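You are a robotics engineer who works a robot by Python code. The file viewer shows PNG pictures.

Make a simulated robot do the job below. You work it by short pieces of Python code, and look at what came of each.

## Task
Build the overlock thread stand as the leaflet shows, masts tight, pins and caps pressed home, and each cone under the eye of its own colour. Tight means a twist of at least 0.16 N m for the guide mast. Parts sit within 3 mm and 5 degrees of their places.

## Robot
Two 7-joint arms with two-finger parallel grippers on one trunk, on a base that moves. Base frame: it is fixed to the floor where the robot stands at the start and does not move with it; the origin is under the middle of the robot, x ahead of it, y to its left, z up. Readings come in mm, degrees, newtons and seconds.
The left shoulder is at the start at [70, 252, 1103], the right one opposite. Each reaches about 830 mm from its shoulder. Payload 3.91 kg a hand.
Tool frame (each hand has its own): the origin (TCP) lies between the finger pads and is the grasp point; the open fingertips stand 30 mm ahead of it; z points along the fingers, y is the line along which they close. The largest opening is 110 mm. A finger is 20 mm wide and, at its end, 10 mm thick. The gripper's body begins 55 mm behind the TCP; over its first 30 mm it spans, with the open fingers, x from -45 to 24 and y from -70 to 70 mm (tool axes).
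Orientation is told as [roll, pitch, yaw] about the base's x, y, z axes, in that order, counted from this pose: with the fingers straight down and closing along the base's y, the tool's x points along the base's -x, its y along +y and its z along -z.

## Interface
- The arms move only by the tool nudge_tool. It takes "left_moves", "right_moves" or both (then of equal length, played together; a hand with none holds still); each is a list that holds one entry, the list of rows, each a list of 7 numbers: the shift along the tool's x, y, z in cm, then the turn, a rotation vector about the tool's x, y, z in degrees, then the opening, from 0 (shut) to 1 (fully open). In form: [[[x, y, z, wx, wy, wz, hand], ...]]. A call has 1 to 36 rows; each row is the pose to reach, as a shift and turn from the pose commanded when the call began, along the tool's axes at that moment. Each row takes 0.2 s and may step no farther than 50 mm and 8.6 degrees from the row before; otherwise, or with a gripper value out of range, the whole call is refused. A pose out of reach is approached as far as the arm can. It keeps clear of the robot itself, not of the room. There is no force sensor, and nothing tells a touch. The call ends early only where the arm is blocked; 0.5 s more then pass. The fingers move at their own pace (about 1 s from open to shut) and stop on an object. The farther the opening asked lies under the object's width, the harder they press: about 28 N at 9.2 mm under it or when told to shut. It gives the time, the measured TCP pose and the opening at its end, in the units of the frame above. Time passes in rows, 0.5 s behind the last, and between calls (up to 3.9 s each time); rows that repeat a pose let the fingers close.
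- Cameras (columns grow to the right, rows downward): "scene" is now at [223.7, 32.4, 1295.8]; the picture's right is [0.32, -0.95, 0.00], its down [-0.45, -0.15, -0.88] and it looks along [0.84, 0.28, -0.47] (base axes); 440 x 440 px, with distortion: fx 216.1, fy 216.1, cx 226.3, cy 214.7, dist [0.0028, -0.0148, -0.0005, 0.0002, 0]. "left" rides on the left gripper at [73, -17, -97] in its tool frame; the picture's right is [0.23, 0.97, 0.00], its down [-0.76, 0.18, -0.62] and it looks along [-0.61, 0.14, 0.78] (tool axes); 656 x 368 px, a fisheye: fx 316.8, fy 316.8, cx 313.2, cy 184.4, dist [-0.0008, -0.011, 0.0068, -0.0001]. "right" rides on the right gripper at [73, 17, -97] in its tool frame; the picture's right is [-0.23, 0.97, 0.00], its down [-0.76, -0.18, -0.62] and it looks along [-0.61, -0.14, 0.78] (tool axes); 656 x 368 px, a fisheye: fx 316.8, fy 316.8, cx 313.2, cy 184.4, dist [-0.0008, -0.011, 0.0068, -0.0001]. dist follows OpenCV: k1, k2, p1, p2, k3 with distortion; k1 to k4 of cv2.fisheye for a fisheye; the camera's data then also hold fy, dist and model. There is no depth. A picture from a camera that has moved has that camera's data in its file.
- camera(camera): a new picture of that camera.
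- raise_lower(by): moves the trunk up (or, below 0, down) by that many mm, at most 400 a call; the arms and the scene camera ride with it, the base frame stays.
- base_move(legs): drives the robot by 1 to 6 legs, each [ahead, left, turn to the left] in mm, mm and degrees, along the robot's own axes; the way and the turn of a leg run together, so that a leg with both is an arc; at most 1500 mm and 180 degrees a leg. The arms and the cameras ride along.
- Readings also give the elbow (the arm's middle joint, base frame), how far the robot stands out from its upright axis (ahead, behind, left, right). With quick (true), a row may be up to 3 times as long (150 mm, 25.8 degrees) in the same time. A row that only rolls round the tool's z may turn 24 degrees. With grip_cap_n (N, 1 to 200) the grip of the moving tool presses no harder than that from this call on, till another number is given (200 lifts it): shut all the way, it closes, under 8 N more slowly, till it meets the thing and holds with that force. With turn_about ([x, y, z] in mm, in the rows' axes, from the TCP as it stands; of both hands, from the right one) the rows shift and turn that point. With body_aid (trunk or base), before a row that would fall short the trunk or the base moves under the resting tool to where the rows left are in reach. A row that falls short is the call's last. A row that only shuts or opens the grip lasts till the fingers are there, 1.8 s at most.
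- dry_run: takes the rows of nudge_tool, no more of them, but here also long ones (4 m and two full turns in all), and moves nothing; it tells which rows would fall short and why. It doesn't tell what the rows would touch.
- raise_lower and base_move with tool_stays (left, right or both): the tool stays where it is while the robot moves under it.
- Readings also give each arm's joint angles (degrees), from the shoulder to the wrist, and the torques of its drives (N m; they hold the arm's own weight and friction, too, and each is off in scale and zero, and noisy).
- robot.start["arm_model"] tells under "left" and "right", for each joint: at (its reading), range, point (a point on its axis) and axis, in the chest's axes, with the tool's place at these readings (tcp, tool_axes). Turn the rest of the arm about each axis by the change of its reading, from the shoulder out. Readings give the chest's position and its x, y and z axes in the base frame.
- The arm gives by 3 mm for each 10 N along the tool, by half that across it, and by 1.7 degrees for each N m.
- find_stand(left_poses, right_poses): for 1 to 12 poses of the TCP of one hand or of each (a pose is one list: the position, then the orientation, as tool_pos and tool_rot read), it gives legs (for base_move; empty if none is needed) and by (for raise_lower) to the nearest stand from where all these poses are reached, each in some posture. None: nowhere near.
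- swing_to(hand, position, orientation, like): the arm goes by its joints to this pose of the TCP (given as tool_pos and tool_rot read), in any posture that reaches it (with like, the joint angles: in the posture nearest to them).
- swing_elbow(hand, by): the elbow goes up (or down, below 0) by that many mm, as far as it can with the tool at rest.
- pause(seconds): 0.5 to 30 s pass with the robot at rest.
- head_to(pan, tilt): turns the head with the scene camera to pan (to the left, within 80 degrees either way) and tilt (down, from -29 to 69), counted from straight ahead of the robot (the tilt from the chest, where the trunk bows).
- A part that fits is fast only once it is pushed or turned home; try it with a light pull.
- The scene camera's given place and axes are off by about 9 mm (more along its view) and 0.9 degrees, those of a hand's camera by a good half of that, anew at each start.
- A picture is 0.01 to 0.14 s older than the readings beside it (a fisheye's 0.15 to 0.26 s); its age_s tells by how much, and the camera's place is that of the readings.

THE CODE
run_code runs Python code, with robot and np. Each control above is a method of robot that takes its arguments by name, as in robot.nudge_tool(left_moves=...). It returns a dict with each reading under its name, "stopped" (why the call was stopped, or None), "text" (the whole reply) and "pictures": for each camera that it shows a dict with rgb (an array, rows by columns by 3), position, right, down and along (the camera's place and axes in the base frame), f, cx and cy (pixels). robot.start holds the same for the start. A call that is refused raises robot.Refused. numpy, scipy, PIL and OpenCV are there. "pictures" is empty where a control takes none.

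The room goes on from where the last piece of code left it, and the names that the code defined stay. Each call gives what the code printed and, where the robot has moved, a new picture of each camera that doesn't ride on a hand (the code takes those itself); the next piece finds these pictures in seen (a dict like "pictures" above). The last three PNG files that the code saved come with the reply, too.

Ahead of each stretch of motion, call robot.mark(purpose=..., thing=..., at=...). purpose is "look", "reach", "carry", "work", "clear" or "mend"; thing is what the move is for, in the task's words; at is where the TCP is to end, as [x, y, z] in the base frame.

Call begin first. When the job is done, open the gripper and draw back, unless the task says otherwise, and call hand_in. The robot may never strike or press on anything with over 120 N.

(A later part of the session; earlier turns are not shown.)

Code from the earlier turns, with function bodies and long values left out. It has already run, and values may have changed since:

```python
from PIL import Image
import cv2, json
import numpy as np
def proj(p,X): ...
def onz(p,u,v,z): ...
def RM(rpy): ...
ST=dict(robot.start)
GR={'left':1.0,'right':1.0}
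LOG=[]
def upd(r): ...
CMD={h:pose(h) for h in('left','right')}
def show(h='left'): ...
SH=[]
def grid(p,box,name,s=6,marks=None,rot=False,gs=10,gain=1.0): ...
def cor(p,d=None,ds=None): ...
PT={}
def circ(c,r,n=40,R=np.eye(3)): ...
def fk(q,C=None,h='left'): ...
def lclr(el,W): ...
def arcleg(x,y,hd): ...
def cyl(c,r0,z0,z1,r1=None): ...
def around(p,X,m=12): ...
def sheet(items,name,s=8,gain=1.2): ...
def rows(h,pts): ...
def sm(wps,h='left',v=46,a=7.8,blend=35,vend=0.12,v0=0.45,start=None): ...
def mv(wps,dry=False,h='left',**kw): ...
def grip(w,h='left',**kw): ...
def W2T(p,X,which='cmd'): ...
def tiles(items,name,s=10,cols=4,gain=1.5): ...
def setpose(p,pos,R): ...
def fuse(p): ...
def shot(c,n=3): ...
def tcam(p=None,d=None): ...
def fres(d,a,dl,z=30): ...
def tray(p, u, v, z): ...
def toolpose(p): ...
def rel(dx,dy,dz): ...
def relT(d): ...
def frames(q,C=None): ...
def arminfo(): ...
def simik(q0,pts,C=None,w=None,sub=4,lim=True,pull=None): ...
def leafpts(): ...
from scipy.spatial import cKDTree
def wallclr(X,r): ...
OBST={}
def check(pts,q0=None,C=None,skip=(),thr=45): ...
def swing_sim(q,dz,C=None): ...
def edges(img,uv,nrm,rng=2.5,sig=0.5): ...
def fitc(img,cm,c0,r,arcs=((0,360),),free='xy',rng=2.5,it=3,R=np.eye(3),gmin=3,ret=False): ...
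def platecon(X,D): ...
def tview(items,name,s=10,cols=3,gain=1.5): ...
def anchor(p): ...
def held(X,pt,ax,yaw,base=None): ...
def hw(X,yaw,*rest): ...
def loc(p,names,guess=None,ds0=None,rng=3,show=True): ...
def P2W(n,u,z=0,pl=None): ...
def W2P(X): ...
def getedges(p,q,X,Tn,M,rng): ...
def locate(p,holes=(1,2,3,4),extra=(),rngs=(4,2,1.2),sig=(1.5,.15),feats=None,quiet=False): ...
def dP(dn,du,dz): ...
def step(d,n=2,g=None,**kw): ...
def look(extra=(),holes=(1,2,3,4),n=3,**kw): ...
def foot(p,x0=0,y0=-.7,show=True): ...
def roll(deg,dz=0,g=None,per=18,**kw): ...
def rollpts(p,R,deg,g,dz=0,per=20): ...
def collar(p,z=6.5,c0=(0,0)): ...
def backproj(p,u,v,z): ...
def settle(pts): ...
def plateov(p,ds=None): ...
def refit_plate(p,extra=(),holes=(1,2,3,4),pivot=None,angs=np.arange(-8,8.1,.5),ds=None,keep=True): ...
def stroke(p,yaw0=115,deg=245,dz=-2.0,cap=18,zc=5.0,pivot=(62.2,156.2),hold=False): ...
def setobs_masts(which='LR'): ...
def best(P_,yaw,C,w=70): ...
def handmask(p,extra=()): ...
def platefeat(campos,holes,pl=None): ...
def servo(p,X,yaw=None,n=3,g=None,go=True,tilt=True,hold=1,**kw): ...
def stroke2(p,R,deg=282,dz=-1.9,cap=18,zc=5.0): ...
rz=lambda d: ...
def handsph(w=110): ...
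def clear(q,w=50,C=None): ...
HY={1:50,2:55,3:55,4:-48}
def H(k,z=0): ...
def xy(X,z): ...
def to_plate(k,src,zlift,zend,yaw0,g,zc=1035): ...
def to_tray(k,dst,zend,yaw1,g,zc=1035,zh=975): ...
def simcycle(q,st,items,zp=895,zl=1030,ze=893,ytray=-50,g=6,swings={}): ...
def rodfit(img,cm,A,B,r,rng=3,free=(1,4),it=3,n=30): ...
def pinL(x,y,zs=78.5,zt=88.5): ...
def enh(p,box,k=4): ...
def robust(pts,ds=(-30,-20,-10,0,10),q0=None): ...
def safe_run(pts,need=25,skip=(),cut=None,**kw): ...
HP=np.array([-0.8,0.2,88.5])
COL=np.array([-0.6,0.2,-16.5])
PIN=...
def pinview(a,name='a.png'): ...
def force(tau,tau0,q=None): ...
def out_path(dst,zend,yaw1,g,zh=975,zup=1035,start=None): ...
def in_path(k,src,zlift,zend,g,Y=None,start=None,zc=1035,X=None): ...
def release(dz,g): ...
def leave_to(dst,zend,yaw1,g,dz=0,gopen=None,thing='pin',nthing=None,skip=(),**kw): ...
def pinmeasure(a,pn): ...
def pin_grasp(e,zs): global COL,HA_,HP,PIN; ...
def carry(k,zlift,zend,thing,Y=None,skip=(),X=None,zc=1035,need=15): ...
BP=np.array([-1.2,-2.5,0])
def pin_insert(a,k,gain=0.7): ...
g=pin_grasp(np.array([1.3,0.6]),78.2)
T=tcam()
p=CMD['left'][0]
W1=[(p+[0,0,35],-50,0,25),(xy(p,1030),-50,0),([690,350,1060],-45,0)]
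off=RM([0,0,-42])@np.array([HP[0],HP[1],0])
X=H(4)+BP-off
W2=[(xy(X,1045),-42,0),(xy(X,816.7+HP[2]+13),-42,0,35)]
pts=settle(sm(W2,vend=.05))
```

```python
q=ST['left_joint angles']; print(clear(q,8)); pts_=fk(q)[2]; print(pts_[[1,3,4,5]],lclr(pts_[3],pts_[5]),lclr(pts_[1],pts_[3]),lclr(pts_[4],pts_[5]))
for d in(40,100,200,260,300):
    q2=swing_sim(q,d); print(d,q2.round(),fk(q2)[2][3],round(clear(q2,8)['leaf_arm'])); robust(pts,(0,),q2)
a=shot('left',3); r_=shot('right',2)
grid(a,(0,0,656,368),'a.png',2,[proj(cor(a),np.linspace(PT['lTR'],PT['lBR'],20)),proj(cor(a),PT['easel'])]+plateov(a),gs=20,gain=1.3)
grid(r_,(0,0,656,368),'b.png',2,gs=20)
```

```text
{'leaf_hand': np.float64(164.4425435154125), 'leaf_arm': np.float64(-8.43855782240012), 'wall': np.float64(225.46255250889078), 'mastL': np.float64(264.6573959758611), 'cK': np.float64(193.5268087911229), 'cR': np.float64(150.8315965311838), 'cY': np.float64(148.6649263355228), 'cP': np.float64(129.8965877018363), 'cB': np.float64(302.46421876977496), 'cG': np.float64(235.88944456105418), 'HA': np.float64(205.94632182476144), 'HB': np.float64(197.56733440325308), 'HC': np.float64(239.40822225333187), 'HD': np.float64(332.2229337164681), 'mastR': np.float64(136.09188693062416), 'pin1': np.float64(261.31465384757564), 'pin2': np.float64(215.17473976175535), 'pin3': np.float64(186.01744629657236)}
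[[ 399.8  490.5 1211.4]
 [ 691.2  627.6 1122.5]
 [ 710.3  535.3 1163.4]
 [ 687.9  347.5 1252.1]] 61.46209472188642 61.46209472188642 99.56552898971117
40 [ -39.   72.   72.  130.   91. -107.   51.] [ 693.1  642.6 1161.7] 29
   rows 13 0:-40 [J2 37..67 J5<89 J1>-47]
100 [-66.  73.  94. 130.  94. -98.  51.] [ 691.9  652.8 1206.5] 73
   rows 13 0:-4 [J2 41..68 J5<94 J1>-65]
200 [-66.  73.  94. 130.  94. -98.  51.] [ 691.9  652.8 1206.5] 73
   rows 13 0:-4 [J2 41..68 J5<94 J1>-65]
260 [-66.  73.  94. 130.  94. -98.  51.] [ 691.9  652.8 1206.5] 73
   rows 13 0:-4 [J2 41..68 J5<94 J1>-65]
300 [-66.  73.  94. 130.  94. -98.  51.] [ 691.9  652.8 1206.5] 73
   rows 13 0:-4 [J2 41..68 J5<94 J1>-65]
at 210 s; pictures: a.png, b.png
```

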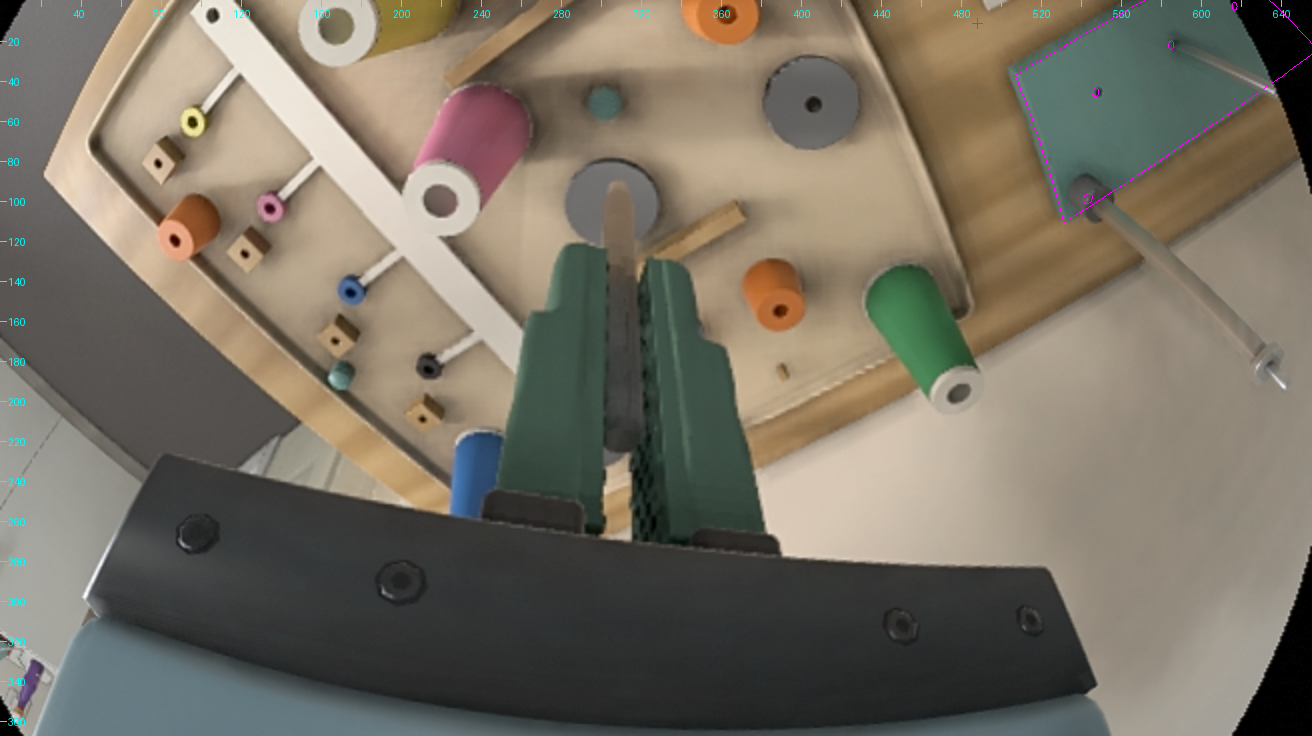

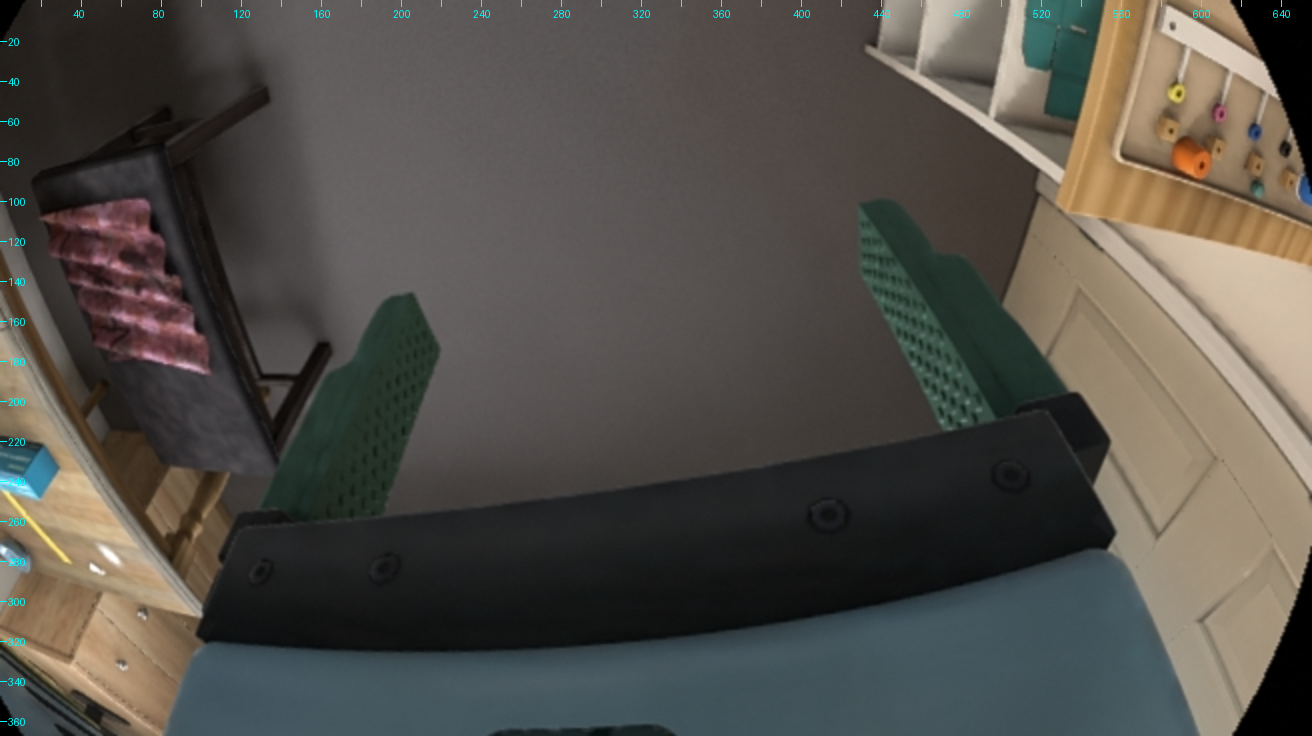

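```python
q=ST['left_joint angles']
def trace(pts,q0):
    Q=simik(q0,pts)
    for q_,pt in zip(Q,pts): print('   ',pt[0].round(),q_.round(),fk(q_)[2][3].round(),round(clear(q_,8)['leaf_arm']))
    return Q[-1]
for name,q0,W in [('retrace',q,[([620,215,1050],-47,0)]),('swing40+retrace',swing_sim(q,40),[([640,240,1055],-47,0)]),('out',q,[([760,270,1075],-45,0)]),('swing40+out',swing_sim(q,40),[([770,280,1075],-45,0)])]:
    print(name); pts_=sm(W,v=35,vend=.4); qe=trace(pts_,q0)
    for d in(100,200):
        q2=swing_sim(qe,d); print('   swing',d,q2.round(),fk(q2)[2][3].round(),end=''); robust(settle(sm(W2,vend=.05,start=pts_[-1][:2])),(0,),q2)
```

```text
retrace
    [ 683.  336. 1059.] [ -18.   71.   55.  130.   89. -113.   54.] [ 697.  621. 1131.] -2
    [ 667.  306. 1057.] [ -18.   78.   49.  130.   91. -106.   59.] [ 712.  599. 1162.] 27
    [ 651.  275. 1054.] [-18.  87.  45. 129.  93. -98.  63.] [ 724.  572. 1200.] 65
    [ 635.  244. 1052.] [-21.  96.  42. 127.  96. -90.  67.] [ 729.  538. 1240.] 106
    [ 626.  227. 1051.] [-23. 101.  42. 125.  97. -86.  68.] [ 729.  518. 1260.] 126
    [ 620.  215. 1050.] [-24. 104.  42. 124.  98. -83.  69.] [ 728.  502. 1273.] 139
   swing 100 [ -3. 122.  10. 124. 109. -63.  64.] [ 693.  484. 1372.]   rows 17 0:70 [J2 114..140 J5<116 J1>2]
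   swing 200 [ -2. 147.  -7. 124. 133. -40.  46.] [ 610.  428. 1463.]   rows 17 0:73 [J2 126..145 J5<131 J1>1]
swing40+retrace
    [ 685.  339. 1059.] [ -39.   73.   71.  130.   91. -106.   53.] [ 697.  636. 1166.] 32
    [ 674.  314. 1058.] [ -39.   79.   68.  130.   92. -102.   57.] [ 709.  613. 1182.] 47
    [ 662.  289. 1057.] [-40.  84.  67. 129.  93. -99.  60.] [ 719.  588. 1198.] 63
    [ 651.  264. 1056.] [-41.  90.  65. 127.  94. -95.  63.] [ 726.  561. 1215.] 80
    [ 645.  250. 1055.] [-41.  93.  65. 126.  95. -94.  65.] [ 729.  546. 1223.] 88
    [ 640.  240. 1055.] [-42.  95.  64. 125.  95. -92.  66.] [ 731.  535. 1229.] 95
   swing 100 [  6. 112.   6. 125. 104. -73.  62.] [ 710.  529. 1329.]   rows 16 0:67 [J2 107..139 J5<115 J1>16]
   swing 200 [  6. 134.  -7. 125. 120. -51.  52.] [ 654.  488. 1429.]   rows 16 0:73 [J2 127..140 J5<122 J1>9]
out
    [ 699.  339. 1062.] [ -18.   70.   56.  127.   88. -114.   50.] [ 696.  623. 1129.] -3
    [ 720.  316. 1066.] [ -18.   76.   53.  121.   88. -110.   49.] [ 708.  606. 1153.] 18
    [ 740.  292. 1071.] [ -17.   81.   50.  115.   89. -106.   46.] [ 717.  589. 1178.] 43
    [ 752.  279. 1073.] [ -18.   85.   48.  111.   90. -103.   45.] [ 722.  578. 1193.] 58
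    [ 760.  270. 1075.] [ -18.   87.   47.  108.   91. -101.   44.] [ 724.  570. 1204.] 69
   swing 100 [-66.  88.  94. 108.  93. -99.  44.] [ 724.  573. 1215.]   rows 15 0:-5 [J2 41..84 J5<92 J1>-65]
   swing 200 [-66.  88.  94. 108.  93. -99.  44.] [ 724.  573. 1215.]   rows 15 0:-5 [J2 41..84 J5<92 J1>-65]
swing40+out
    [ 701.  341. 1062.] [ -39.   73.   71.  127.   91. -106.   50.] [ 697.  637. 1166.] 32
    [ 724.  320. 1066.] [ -39.   77.   70.  121.   91. -105.   47.] [ 707.  618. 1179.] 44
    [ 748.  300. 1071.] [ -39.   82.   69.  114.   91. -103.   45.] [ 715.  599. 1192.] 57
    [ 761.  288. 1073.] [ -39.   84.   69.  110.   91. -102.   43.] [ 719.  587. 1200.] 65
    [ 770.  280. 1075.] [ -39.   86.   68.  107.   91. -101.   42.] [ 722.  579. 1205.] 70
   swing 100 [-66.  86.  94. 107.  93. -99.  41.] [ 722.  581. 1215.]   rows 14 0:-5 [J2 41..83 J5<92 J1>-65]
   swing 200 [-66.  86.  94. 107.  93. -99.  41.] [ 722.  581. 1215.]   rows 14 0:-5 [J2 41..83 J5<92 J1>-65]
at 210 s; pictures: none, as the robot has not moved
```

```python
robot.mark(purpose='mend',thing='pin',at=[620,215,1050])
mv([([620,215,1050],-47,0,28)],vend=.4)
r=upd(robot.swing_elbow(hand='left',by=160)); show()
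pts=settle(sm(W2,vend=.05)); robust(pts,(-40,-20,0)); check(pts,thr=25);
```

```text
left t 211.8 pos [ 618.7  214.5 1050.4] rot [ -0.1  -0.3 -46.7] w 7.2 | meas-cmd [-1.3 -0.5  0.4] [-0.3 -0.1  0.3] | stopped None
   q [-27.2, 104.5, 45.1, 123.9, 97.9, -83.5, 70.0] elbow [729.4, 506.8, 1272.3] tau [9.62, 7.48, 7.21, -1.87, -0.15, 0.05, -0.03]
left t 213.7 pos [ 620.8  214.2 1051.1] rot [  0.   0. -47.] w 7.2 | meas-cmd [ 0.8 -0.8  1.1] [0. 0. 0.] | stopped None
   q [-1.9, 136.0, 0.8, 123.6, 120.2, -49.6, 56.8] elbow [652.1, 459.2, 1427.5] tau [9.24, 7.98, 4.66, -4.41, -0.08, 0.08, -0.02]
   rows 17 -40:72 -20:72 0:73 [J2 127..140 J5<122 J1>2]
rows 17 err 0.0 q [  63.  127. -102.  100.  117.  -41.  -12.] elbow [ 633.  701. 1332.] {'leaf_hand': (20, 12), 'leaf_arm': (73, 15), 'mastR': (11, 13)}
at 214 s; pictures: scene
```

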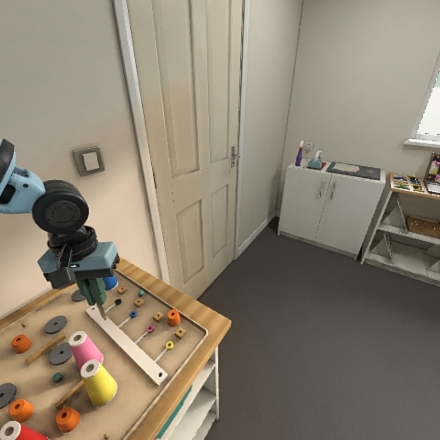

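```python
robot.mark(purpose='look',thing='leaflet',at=[620,215,1050])
r=upd(robot.head_to(pan=79,tilt=26)); c=shot('scene',4); print(c['id'],c['position'])
q=cor(c); Lf=[np.linspace(PT[a_],PT[b_],20) for a_,b_ in[('lTR','lBR'),('lBR','lBL'),('lTR','lTL')]]
grid(c,(0,0,440,440),'a.png',3,[proj(q,x) for x in Lf]+[proj(q,PT[n]) for n in('easel','cK','cR','HA','HB','d1','cY','cG')]+plateov(c),gs=20)
```

```text
70 [ 271.6  400.8 1417.8]
at 215 s; pictures: scene, a.png
```

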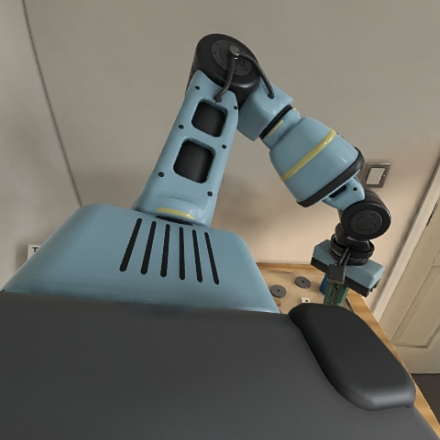

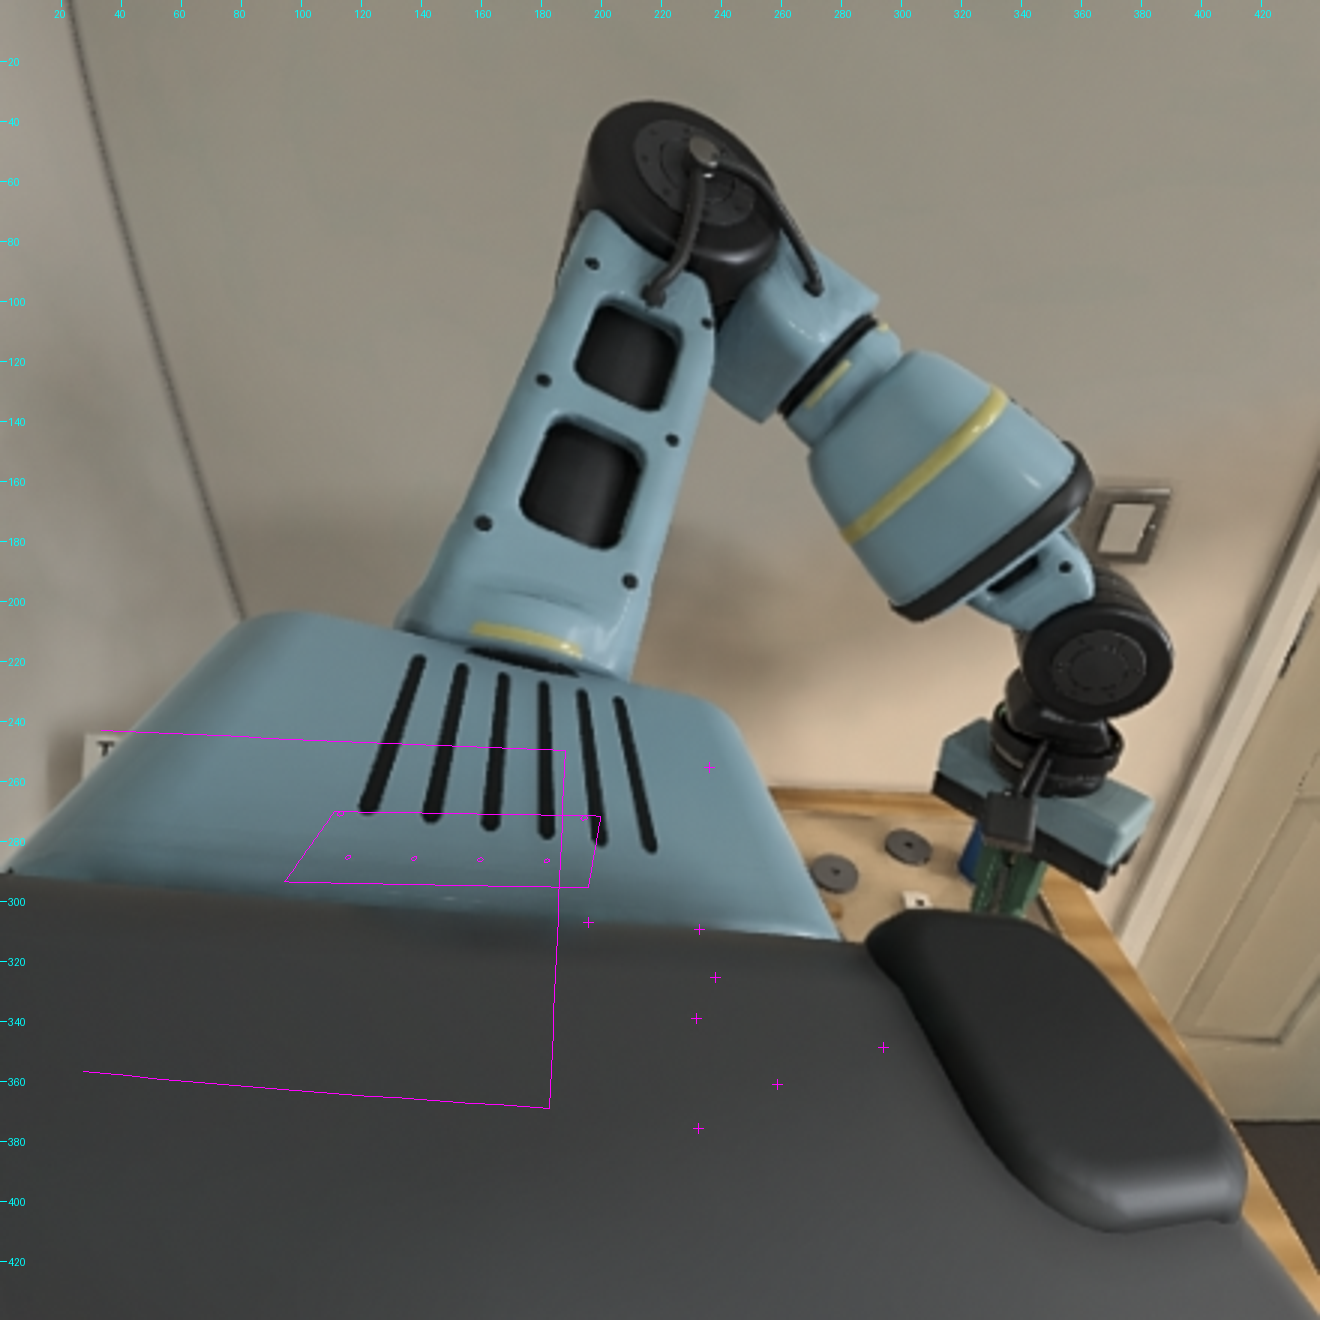

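```python
W=[([800,500,1075],60,0)]
pts=settle(sm(W,vend=.1)); robust(pts,(-20,0)); check(pts,thr=30)
robot.mark(purpose='carry',thing='pin',at=xy(H(4),895))
if safe_run(pts,need=40):
    a=shot('left',4); print(a['id']); tp,tR=locate(a,holes=(4,),extra=PIN); q=cor(a)
    grid(a,(0,0,656,368),'a.png',2,[proj(q,x) for x in Lf]+[proj(q,PT['easel']),proj(q,[732,881.3,802]),proj(q,[574,870,802])]+plateov(a),gs=20,gain=1.3)
```

```text
rows 17 -20:171 0:171 [J2 135..144 J5<140 J1>0]
rows 17 err 0.0 q [ 33. 145. -68. 113. 141. -46.  92.] elbow [ 589.  610. 1462.] {'leaf_arm': (171, 13)}
left t 218.9 pos [ 799.4  499.1 1074.2] rot [-0.1  0.  60. ] w 7.2 | meas-cmd [-0.6 -0.9 -0.8] [-0.1 -0.1  0. ] | stopped None
   q [47.4, 140.2, -67.7, 113.5, 125.6, -55.4, 104.1] elbow [593.2, 665.4, 1425.1] tau [-0.84, 13.22, 5.0, -4.8, -0.18, 0.18, 0.01]
   predicted [ 33. 145. -68. 113. 141. -46.  92.] real [ 47. 140. -68. 114. 126. -55. 104.] min clr 171
71
  locate 71 n 8 inl 5 med 0.35 [0.41, 0.04, 0.17, 0.01, -0.03, -0.01]
at 219 s; pictures: scene, a.png
```

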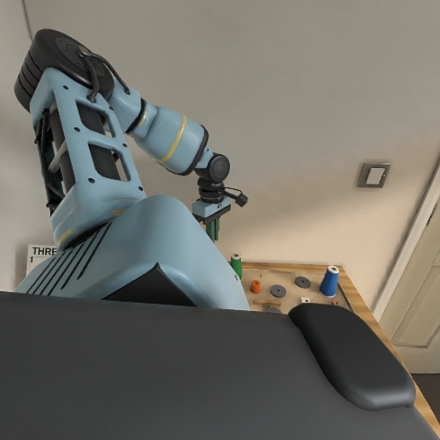

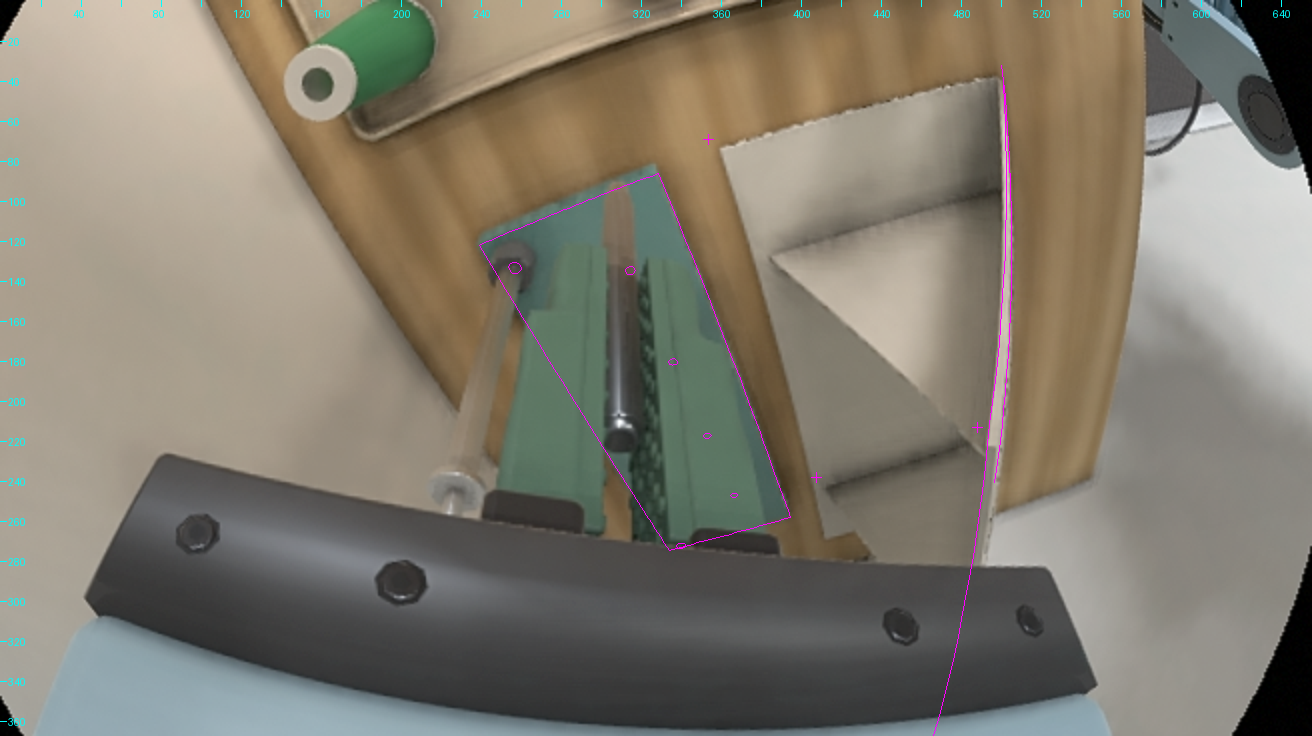

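```python
q=cor(a); e1=onz(q,359.6,73.5,802); f1=onz(q,411,243.5,802); print(e1,PT['easel'],f1,'fin R foot',onz(q,384.5,128.5,802),'BR',onz(q,498,37.5,802))
d=e1-PT['easel']; d[2]=0; print('shift',d)
for n in('lBR','lBL','lTL','lTR','easel'): PT[n]=PT[n]+d*np.array([.5,1,0])
LEAF=cKDTree(leafpts())
pts=settle(sm(W2,vend=.05)); robust(pts,(-40,-20,0)); check(pts,thr=25);
```

```text
[756.4 563.1 802. ] [761.8 556.1 801.8] [727.3 898.3 802. ] fin R foot [740.9 647.2 802. ] BR [566.7 551.6 802. ]
shift [-5.4  7.   0. ]
   rows 19 -40:49 -20:54 0:59 [J2 129..139 J5<125 J1>48]
rows 19 err 0.0 q [  81.  130. -105.  100.  104.  -52.   -6.] elbow [ 612.  740. 1291.] {'leaf_hand': (23, 14), 'leaf_arm': (60, 17), 'mastR': (11, 15)}
at 219 s; pictures: none, as the robot has not moved
```

```python
if safe_run(pts,need=25):
    a,tp,tR=look(PIN,holes=(4,),n=4); T=tcam()
    tiles([(a,(285,66,331,112),plateov(a)+[proj(T,x) for x in pinL(HP[0],HP[1],HP[2]-10,HP[2])])],'a.png',14)
    grid(a,(0,0,656,300),'b.png',2,plateov(a),gs=20,gain=1.3)
```

```text
left t 222.8 pos [830.8 620.6 919.9] rot [  0.   -0.1 -41.9] w 7.2 | meas-cmd [1.1 1.2 2. ] [-0.1 -0.1  0.1] | stopped None
   q [80.6, 129.8, -105.1, 99.6, 104.1, -52.2, -6.4] elbow [612.7, 743.9, 1292.6] tau [-5.23, 7.8, 5.9, -2.58, -0.19, 0.24, 0.06]
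   predicted [  81.  130. -105.  100.  104.  -52.   -6.] real [  81.  130. -105.  100.  104.  -52.   -6.] min clr 60
  locate 72 n 95 inl 90 med 0.14 [0.15, 2.18, 0.07, -0.05, -0.05, 0.18]
  held pt (plate) [   0.6 -119.4   15.1] tcp-cmd [1.5 3.3 2.1] rpy [0.03, -0.16, -41.74]
at 223 s; pictures: scene, a.png, b.png
```

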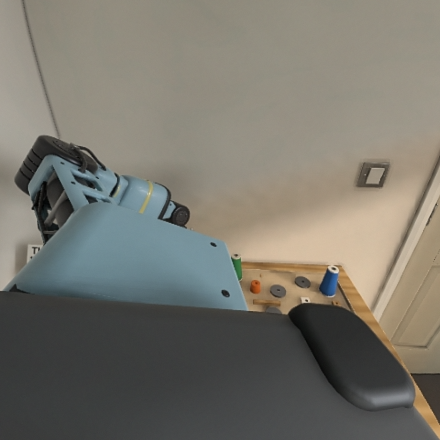

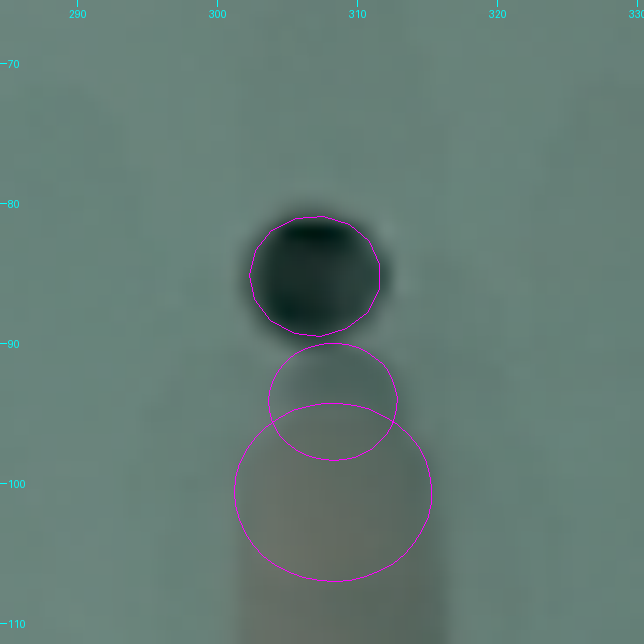

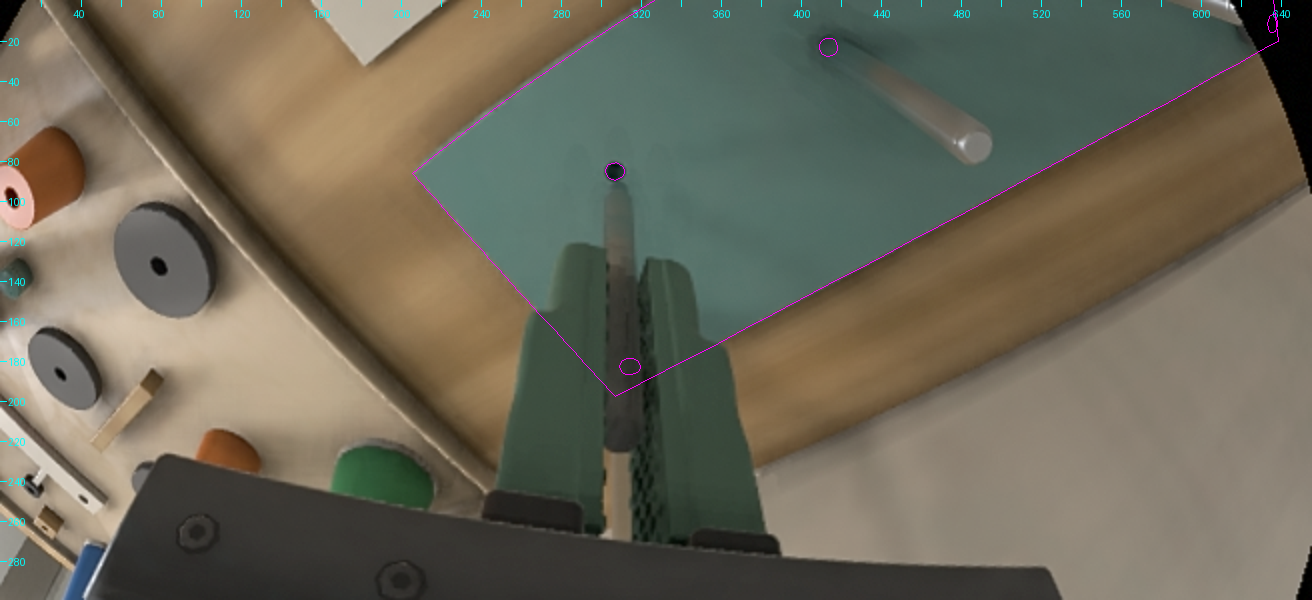

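```python
ok=pin_insert(a,4); a=shot('left',4); pinview(a)
```

```text
depth 5.5 force [-1.5 -0.2 -3.8]
left t 225.6 pos [829.6 618.  891.9] rot [  0.5  -0.6 -41.7] w 7.3 | meas-cmd [ 0.7 -1.2  9.8] [ 0.1 -0.5  0.3] | stopped None
   q [81.6, 127.0, -109.8, 98.3, 102.8, -47.5, -5.3] elbow [621.5, 732.6, 1279.5] tau [-5.17, 2.55, 0.03, -0.34, 0.04, 0.05, 0.05]
  depth 12.9 force [ -1.1  -0.8 -23.8]
at 226 s; pictures: scene, a.png
```

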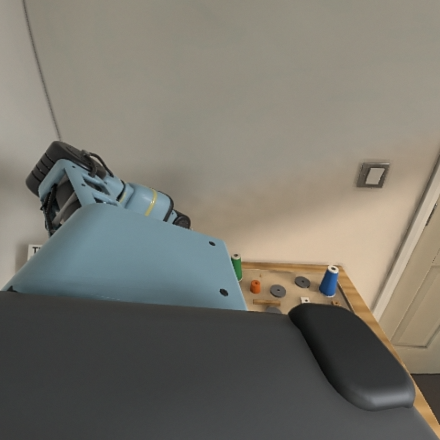

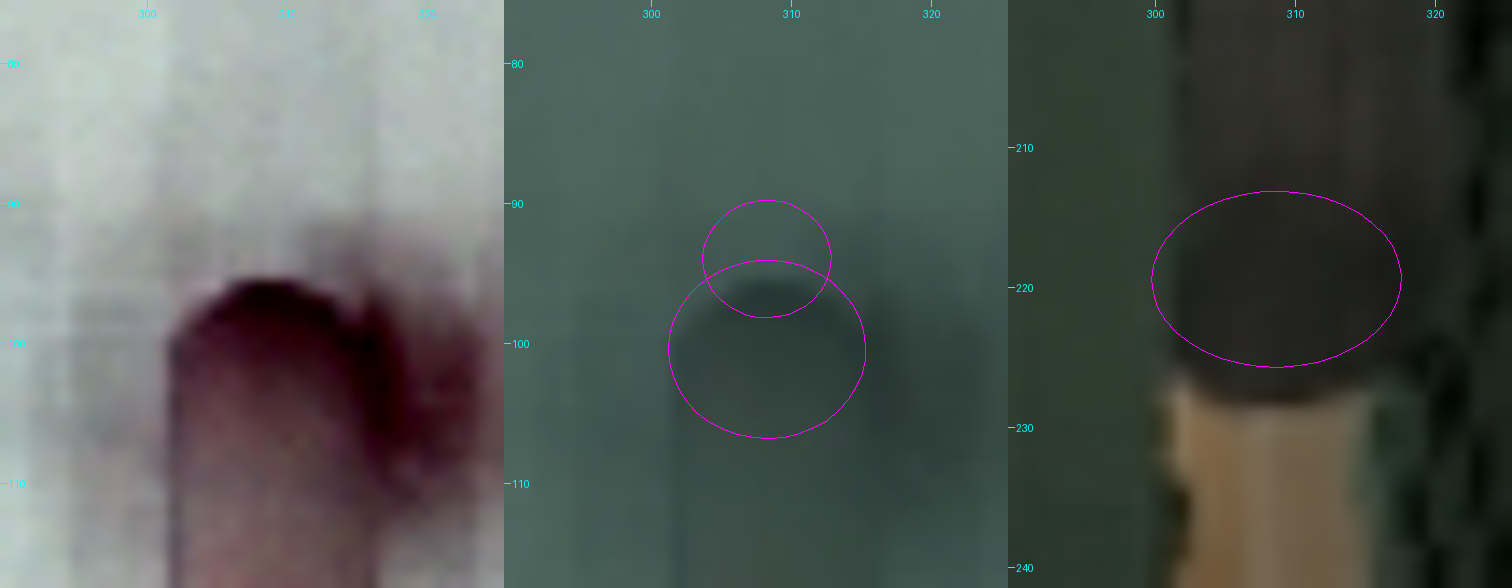

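```python
OBST['pin4']=(*H(4)[:2],913,4)
for i,n in[(72,'d1'),(38,'d4'),(9,'d1')]:
    q=cor(SH[i]); c=fitc(SH[i]['rgb'],q,PT[n],4.7,free='xyr',rng=3); az=np.degrees(np.arctan2(*(c[:2]-q['position'][:2])[::-1]))
    c2=fitc(SH[i]['rgb'],q,c[:3],26,[(az-100,az+100)],free='xyr',rng=4); print(n,c,c2)
for i,n in[(11,'HA'),(9,'HB')]:
    q=cor(SH[i]); c=fitc(SH[i]['rgb'],q,PT[n],4.7,free='xyr',rng=3); az=np.degrees(np.arctan2(*(c[:2]-q['position'][:2])[::-1]))
    c2=fitc(SH[i]['rgb'],q,c[:3],13.5,[(az-70,az+70)],free='r',rng=3); c3=fitc(SH[i]['rgb'],q,xy(c,804.5),16.5,[(az+110,az+250)],free='r',rng=3); print(n,c,c2,c3)
def ortho(p,z,x0=470,x1=1000,y0=10,y1=520,s=2):
    xs=np.linspace(x1,x0,(x1-x0)*s); ys=np.linspace(y1,y0,(y1-y0)*s); Y_,X_=np.meshgrid(ys,xs)
    uv=proj(cor(p),np.stack([X_.ravel(),Y_.ravel(),np.full(X_.size,z)],1)).astype(np.float32).reshape(*X_.shape,2)
    im=cv2.remap(p['rgb'],uv[...,0],uv[...,1],cv2.INTER_CUBIC)
    for x in range(500,x1,50): cv2.line(im,(0,(x1-x)*s),(12,(x1-x)*s),(0,255,255)); cv2.putText(im,str(x),(14,(x1-x)*s+4),0,.4,(0,255,255))
    for y in range(50,y1,50): cv2.line(im,((y1-y)*s,0),((y1-y)*s,12),(0,255,255)); cv2.putText(im,str(y),((y1-y)*s-10,24),0,.4,(0,255,255))
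    return im
Image.fromarray(ortho(SH[69],812)).save('a.png'); Image.fromarray(ortho(SH[38],812,x0=740)).save('b.png')
q=cor(SH[72]); c=fitc(SH[72]['rgb'],q,PT['d1'],4.7,free='xyr',rng=3)
tiles([(SH[72],(45,90,120,170),[proj(q,circ(xy(c,z),26.5)) for z in(813.3,804.5)])],'c.png',10)
```

```text
d1 [760.5 436.3 813.3   4.3] [760.5 437.3 813.3  27.6]
d4 [912.1 181.5 813.3   4.5] [911.3 182.3 813.3  28.4]
d1 [757.7 433.2 813.3   4.9] [757.  433.1 813.3  27.7]
HA [592.4 354.8 837.    4.8] [592.4 354.8 837.   15.4] [592.4 354.8 804.5  19. ]
HB [685.  412.1 837.    4.7] [685.  412.1 837.   15.2] [685.  412.1 804.5  19.1]
at 226 s; pictures: a.png, b.png, c.png
```

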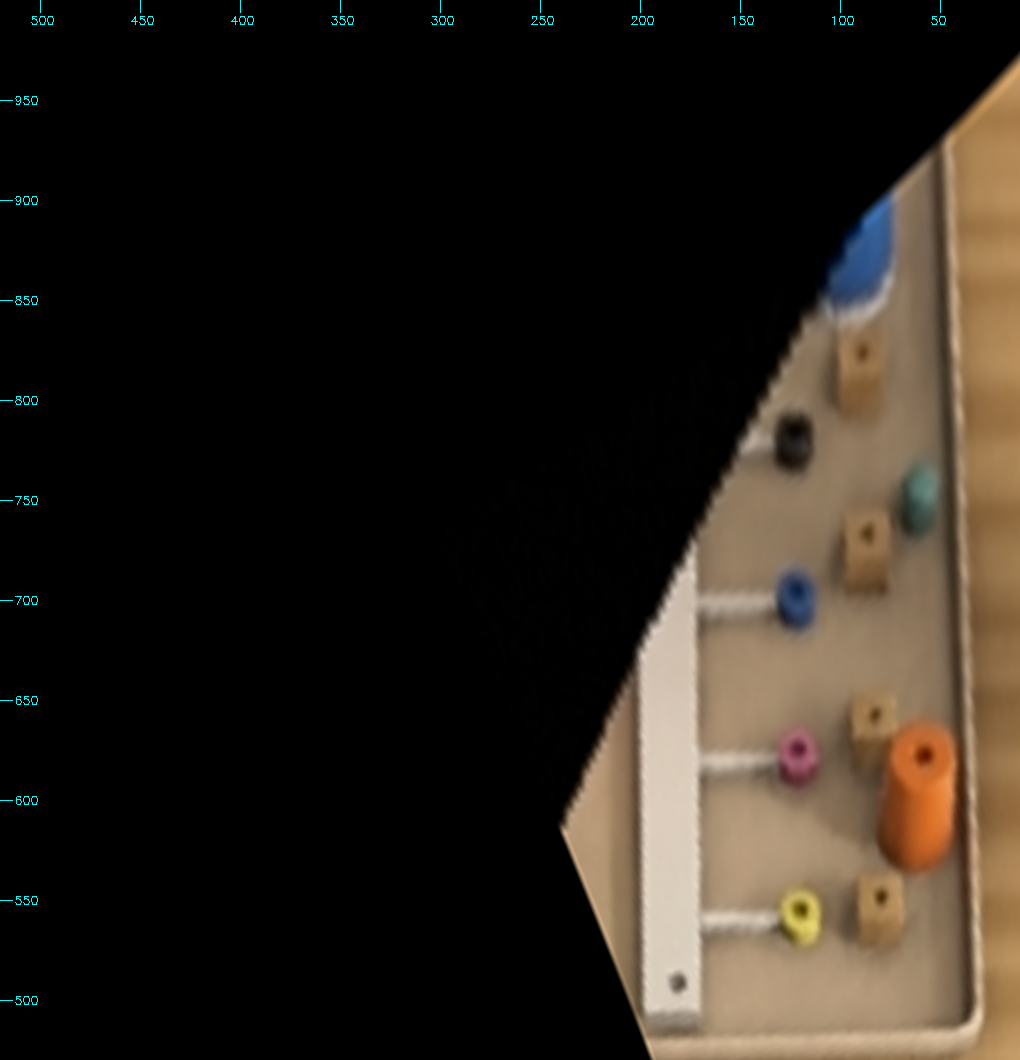

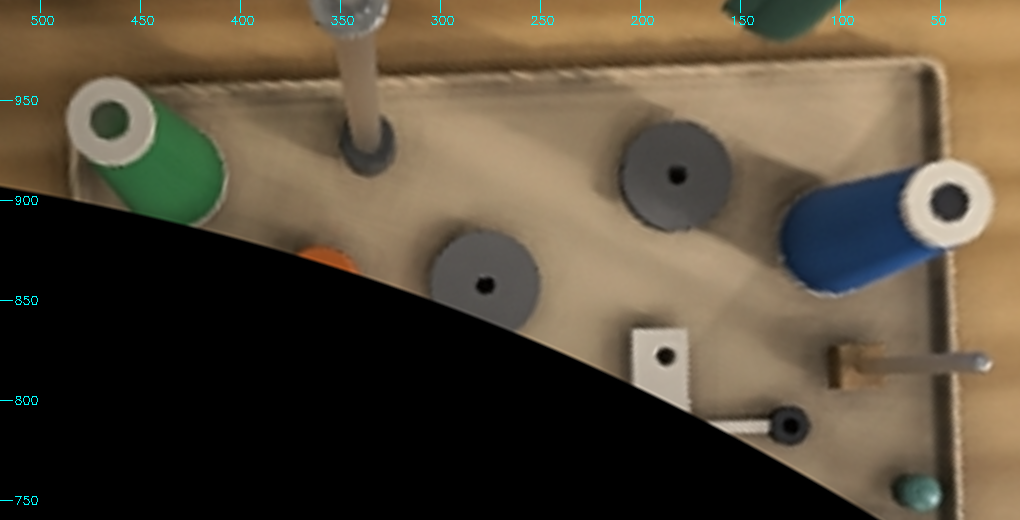

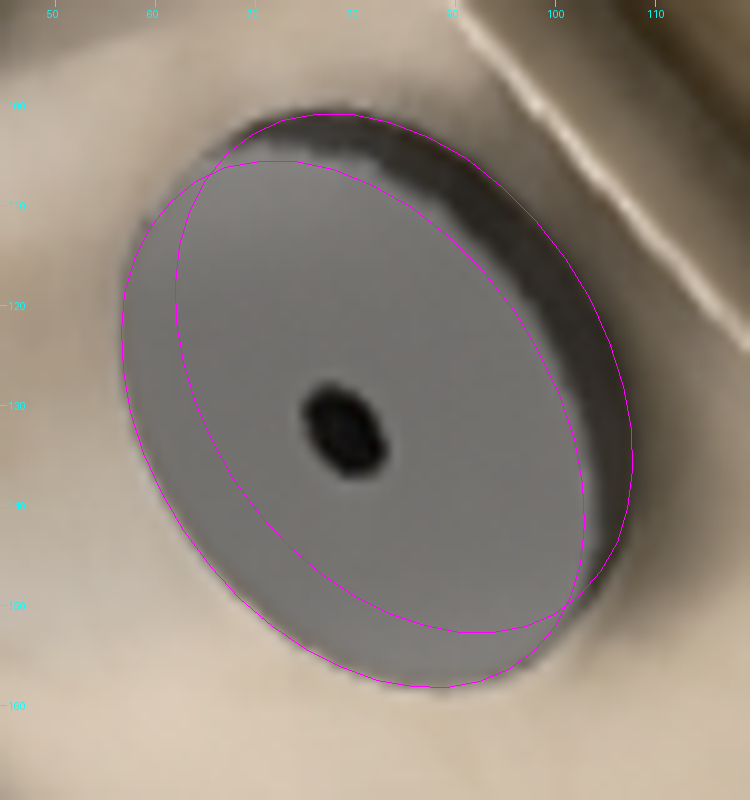

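```python
Image.fromarray(ortho(SH[68],812)).save('a.png')
DY={'d1':-25,'d2':-35,'d3':-45,'d4':-110}
def planfull(items,zp,g_open,g_hold,zend,zlift,yaws,st=None,q=None,gop=None,zh=975,ds=(-30,-15,0)):
    g0=GR['left']; q=ST['left_joint angles'] if q is None else q; st=st or CMD['left']
    for pn,k in items:
        GR['left']=g_open/110; pts=sm(out_path(PT[pn],zp,yaws[pn],g_open,start=st,zh=zh),start=st,vend=.04); print('->',pn,end=' '); q=check(pts,q,thr=18,skip=(pn,))[-1]; st=pts[-1][:2]
        GR['left']=g_hold/110; pts=sm(in_path(k,None,zlift,zend,g_hold,start=st),start=st,vend=.04); robust(pts,ds,q); print('-> h',k,end=' '); q=check(pts,q,thr=18,skip=(pn,'pin%d'%k))[-1]; st=pts[-1][:2]
    GR['left']=g0; return q,st
p,R=CMD['left']
planfull([('d1',4),('d2',3),('d3',2),('d4',1)],837,70,55,865,960,DY,st=(p+[0,0,10],R));
```

```text
-> d1 rows 14 err 0.0 q [ 59. 106. -90. 112.  83. -42.  57.] elbow [ 700.  628. 1258.] {'leaf_arm': (11, 13), 'mastR': (16, 1)}
   rows 15 -30:-2 -15:6 0:15 [J2 106..137 J5<110 J1>59]
-> h 4 rows 15 err 0.0 q [  82.  123. -114.   95.  104.  -44.   -7.] elbow [ 633.  723. 1270.] {'leaf_hand': (14, 5), 'leaf_arm': (16, 0), 'mastR': (14, 10)}
-> d2 rows 18 err 0.0 q [ 52.  88. -67. 103.  80. -59.  55.] elbow [ 724.  562. 1189.] {'leaf_arm': (39, 0), 'cP': (8, 16), 'mastR': (13, 1)}
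   rows 24 -30:32 -15:41 0:19 [J2 89..142 J5<115 J1>52]
-> h 3 rows 24 err 0.0 q [  87.  130. -121.   90.  109.  -45.   76.] elbow [ 603.  752. 1266.] {'leaf_arm': (19, 23), 'cP': (9, 0)}
-> d3 rows 26 err 0.0 q [ 43.  77. -44.  76.  83. -70.  23.] elbow [ 721.  531. 1137.] {'leaf_arm': (6, 25)}
   rows 28 -30:-17 -15:-2 0:5 [J2 78..146 J5<117 J1>43]
-> h 2 rows 28 err 0.0 q [  96.  136. -124.   80.  110.  -51.   62.] elbow [ 568.  779. 1242.] {'leaf_arm': (5, 27)}
-> d4 rows 36 err 0.0 q [ 70.  52. -42.  34.  64. -80. -62.] elbow [ 691.  385. 1093.] {'leaf_arm': (20, 0), 'cB': (16, 35)}
   rows 36 -30:-54 -15:-54 0:5 [J2 52..146 J5<130 J1>49]
-> h 1 rows 36 err 0.0 q [  98.  137. -131.   66.  121.  -52.   38.] elbow [ 564.  782. 1231.] {'leaf_arm': (1, 35), 'cB': (16, 0)}
at 226 s; pictures: a.png
```

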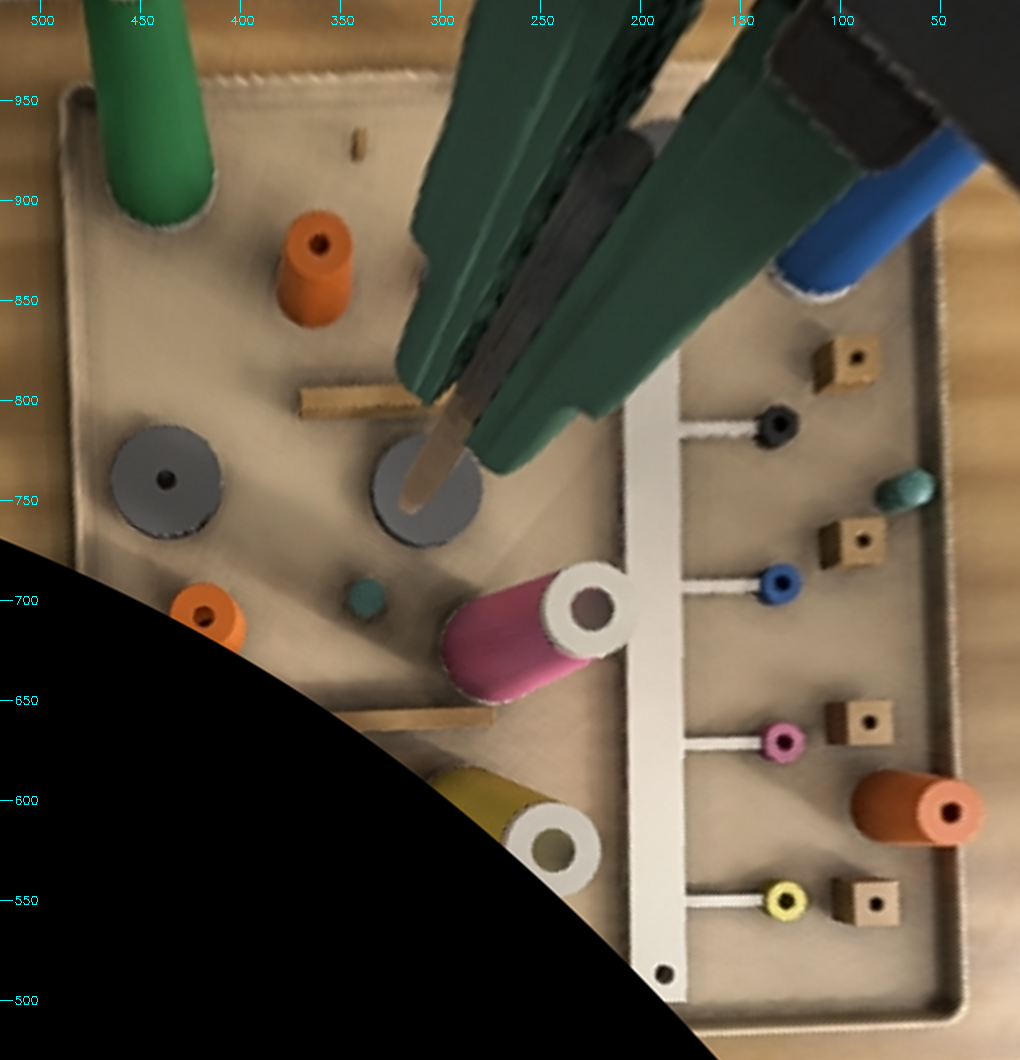

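```python
qB=[-1.9,136.0,0.8,123.6,120.2,-49.6,56.8]; stB=fk(qB)[:2]; pB=sm([([800,500,1075],60,0)],vend=.1,start=stB)
print(simik(qB,pB).round().astype(int))
for d in(-5,-10,-20,-40): print(d,simik(swing_sim(qB,d),pB)[-1].round())
for l in LOG[-9:]:
    print([x for x in l.split('\n') if x.startswith(('time','left_joint a','stopped','left arm','note','chest p'))], [x for x in l.split('\n') if ':' not in x or x.split(':')[0] not in ST])
```

```text
[[  0 136  -2 124 120 -49  59]
 [  5 135  -8 126 120 -49  63]
 [ 10 135 -14 127 121 -48  67]
 [ 14 136 -20 127 122 -48  70]
 [ 18 137 -26 128 123 -47  72]
 [ 21 138 -32 127 124 -46  75]
 [ 24 139 -37 127 126 -45  77]
 [ 26 141 -42 126 128 -45  79]
 [ 28 142 -47 125 130 -45  81]
 [ 29 143 -51 124 132 -44  82]
 [ 30 144 -55 122 134 -45  84]
 [ 31 144 -59 120 136 -45  86]
 [ 32 144 -63 117 138 -45  88]
 [ 32 144 -66 114 140 -46  90]
 [ 33 144 -68 113 141 -46  91]
 [ 33 144 -68 113 142 -46  92]]
-5 [ 34. 144. -68. 113. 140. -47.  93.]
-10 [ 35. 144. -68. 113. 138. -48.  94.]
-20 [ 38. 143. -68. 113. 136. -49.  96.]
-40 [ 42. 141. -68. 113. 131. -52. 100.]
['time: 206.0', 'left_joint angles: [-54.2, 142.1, 40.0, 100.0, 100.2, -50.2, 74.8]', 'chest position: [154.3, 437.6, 1218.9]'] []
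['time: 206.6', 'left_joint angles: [-54.0, 141.9, 39.7, 100.6, 99.7, -50.0, 75.3]', 'chest position: [154.3, 437.6, 1219.0]'] []
['time: 206.9', 'left_joint angles: [-54.0, 141.9, 39.7, 100.6, 99.7, -49.9, 75.3]', 'chest position: [154.3, 437.6, 1219.0]'] []
['time: 209.7', 'left_joint angles: [-18.3, 68.5, 56.9, 130.3, 87.9, -115.3, 51.3]', 'chest position: [153.4, 434.4, 1217.4]'] []
['time: 211.8', 'left_joint angles: [-27.2, 104.5, 45.1, 123.9, 97.9, -83.5, 70.0]', 'chest position: [154.5, 436.6, 1217.3]'] []
['time: 218.9', 'left_joint angles: [47.4, 140.2, -67.7, 113.5, 125.6, -55.4, 104.1]', 'chest position: [154.3, 436.7, 1217.6]'] []
['time: 222.8', 'left_joint angles: [80.6, 129.8, -105.1, 99.6, 104.1, -52.2, -6.4]', 'chest position: [154.5, 436.4, 1216.9]'] []
['time: 224.2', 'left_joint angles: [81.2, 128.0, -108.2, 99.1, 102.9, -48.9, -5.4]', 'chest position: [154.4, 436.3, 1216.9]'] []
['time: 225.6', 'left_joint angles: [81.6, 127.0, -109.8, 98.3, 102.8, -47.5, -5.3]', 'chest position: [151.3, 436.9, 1217.7]'] []
at 226 s; pictures: none, as the robot has not moved
```

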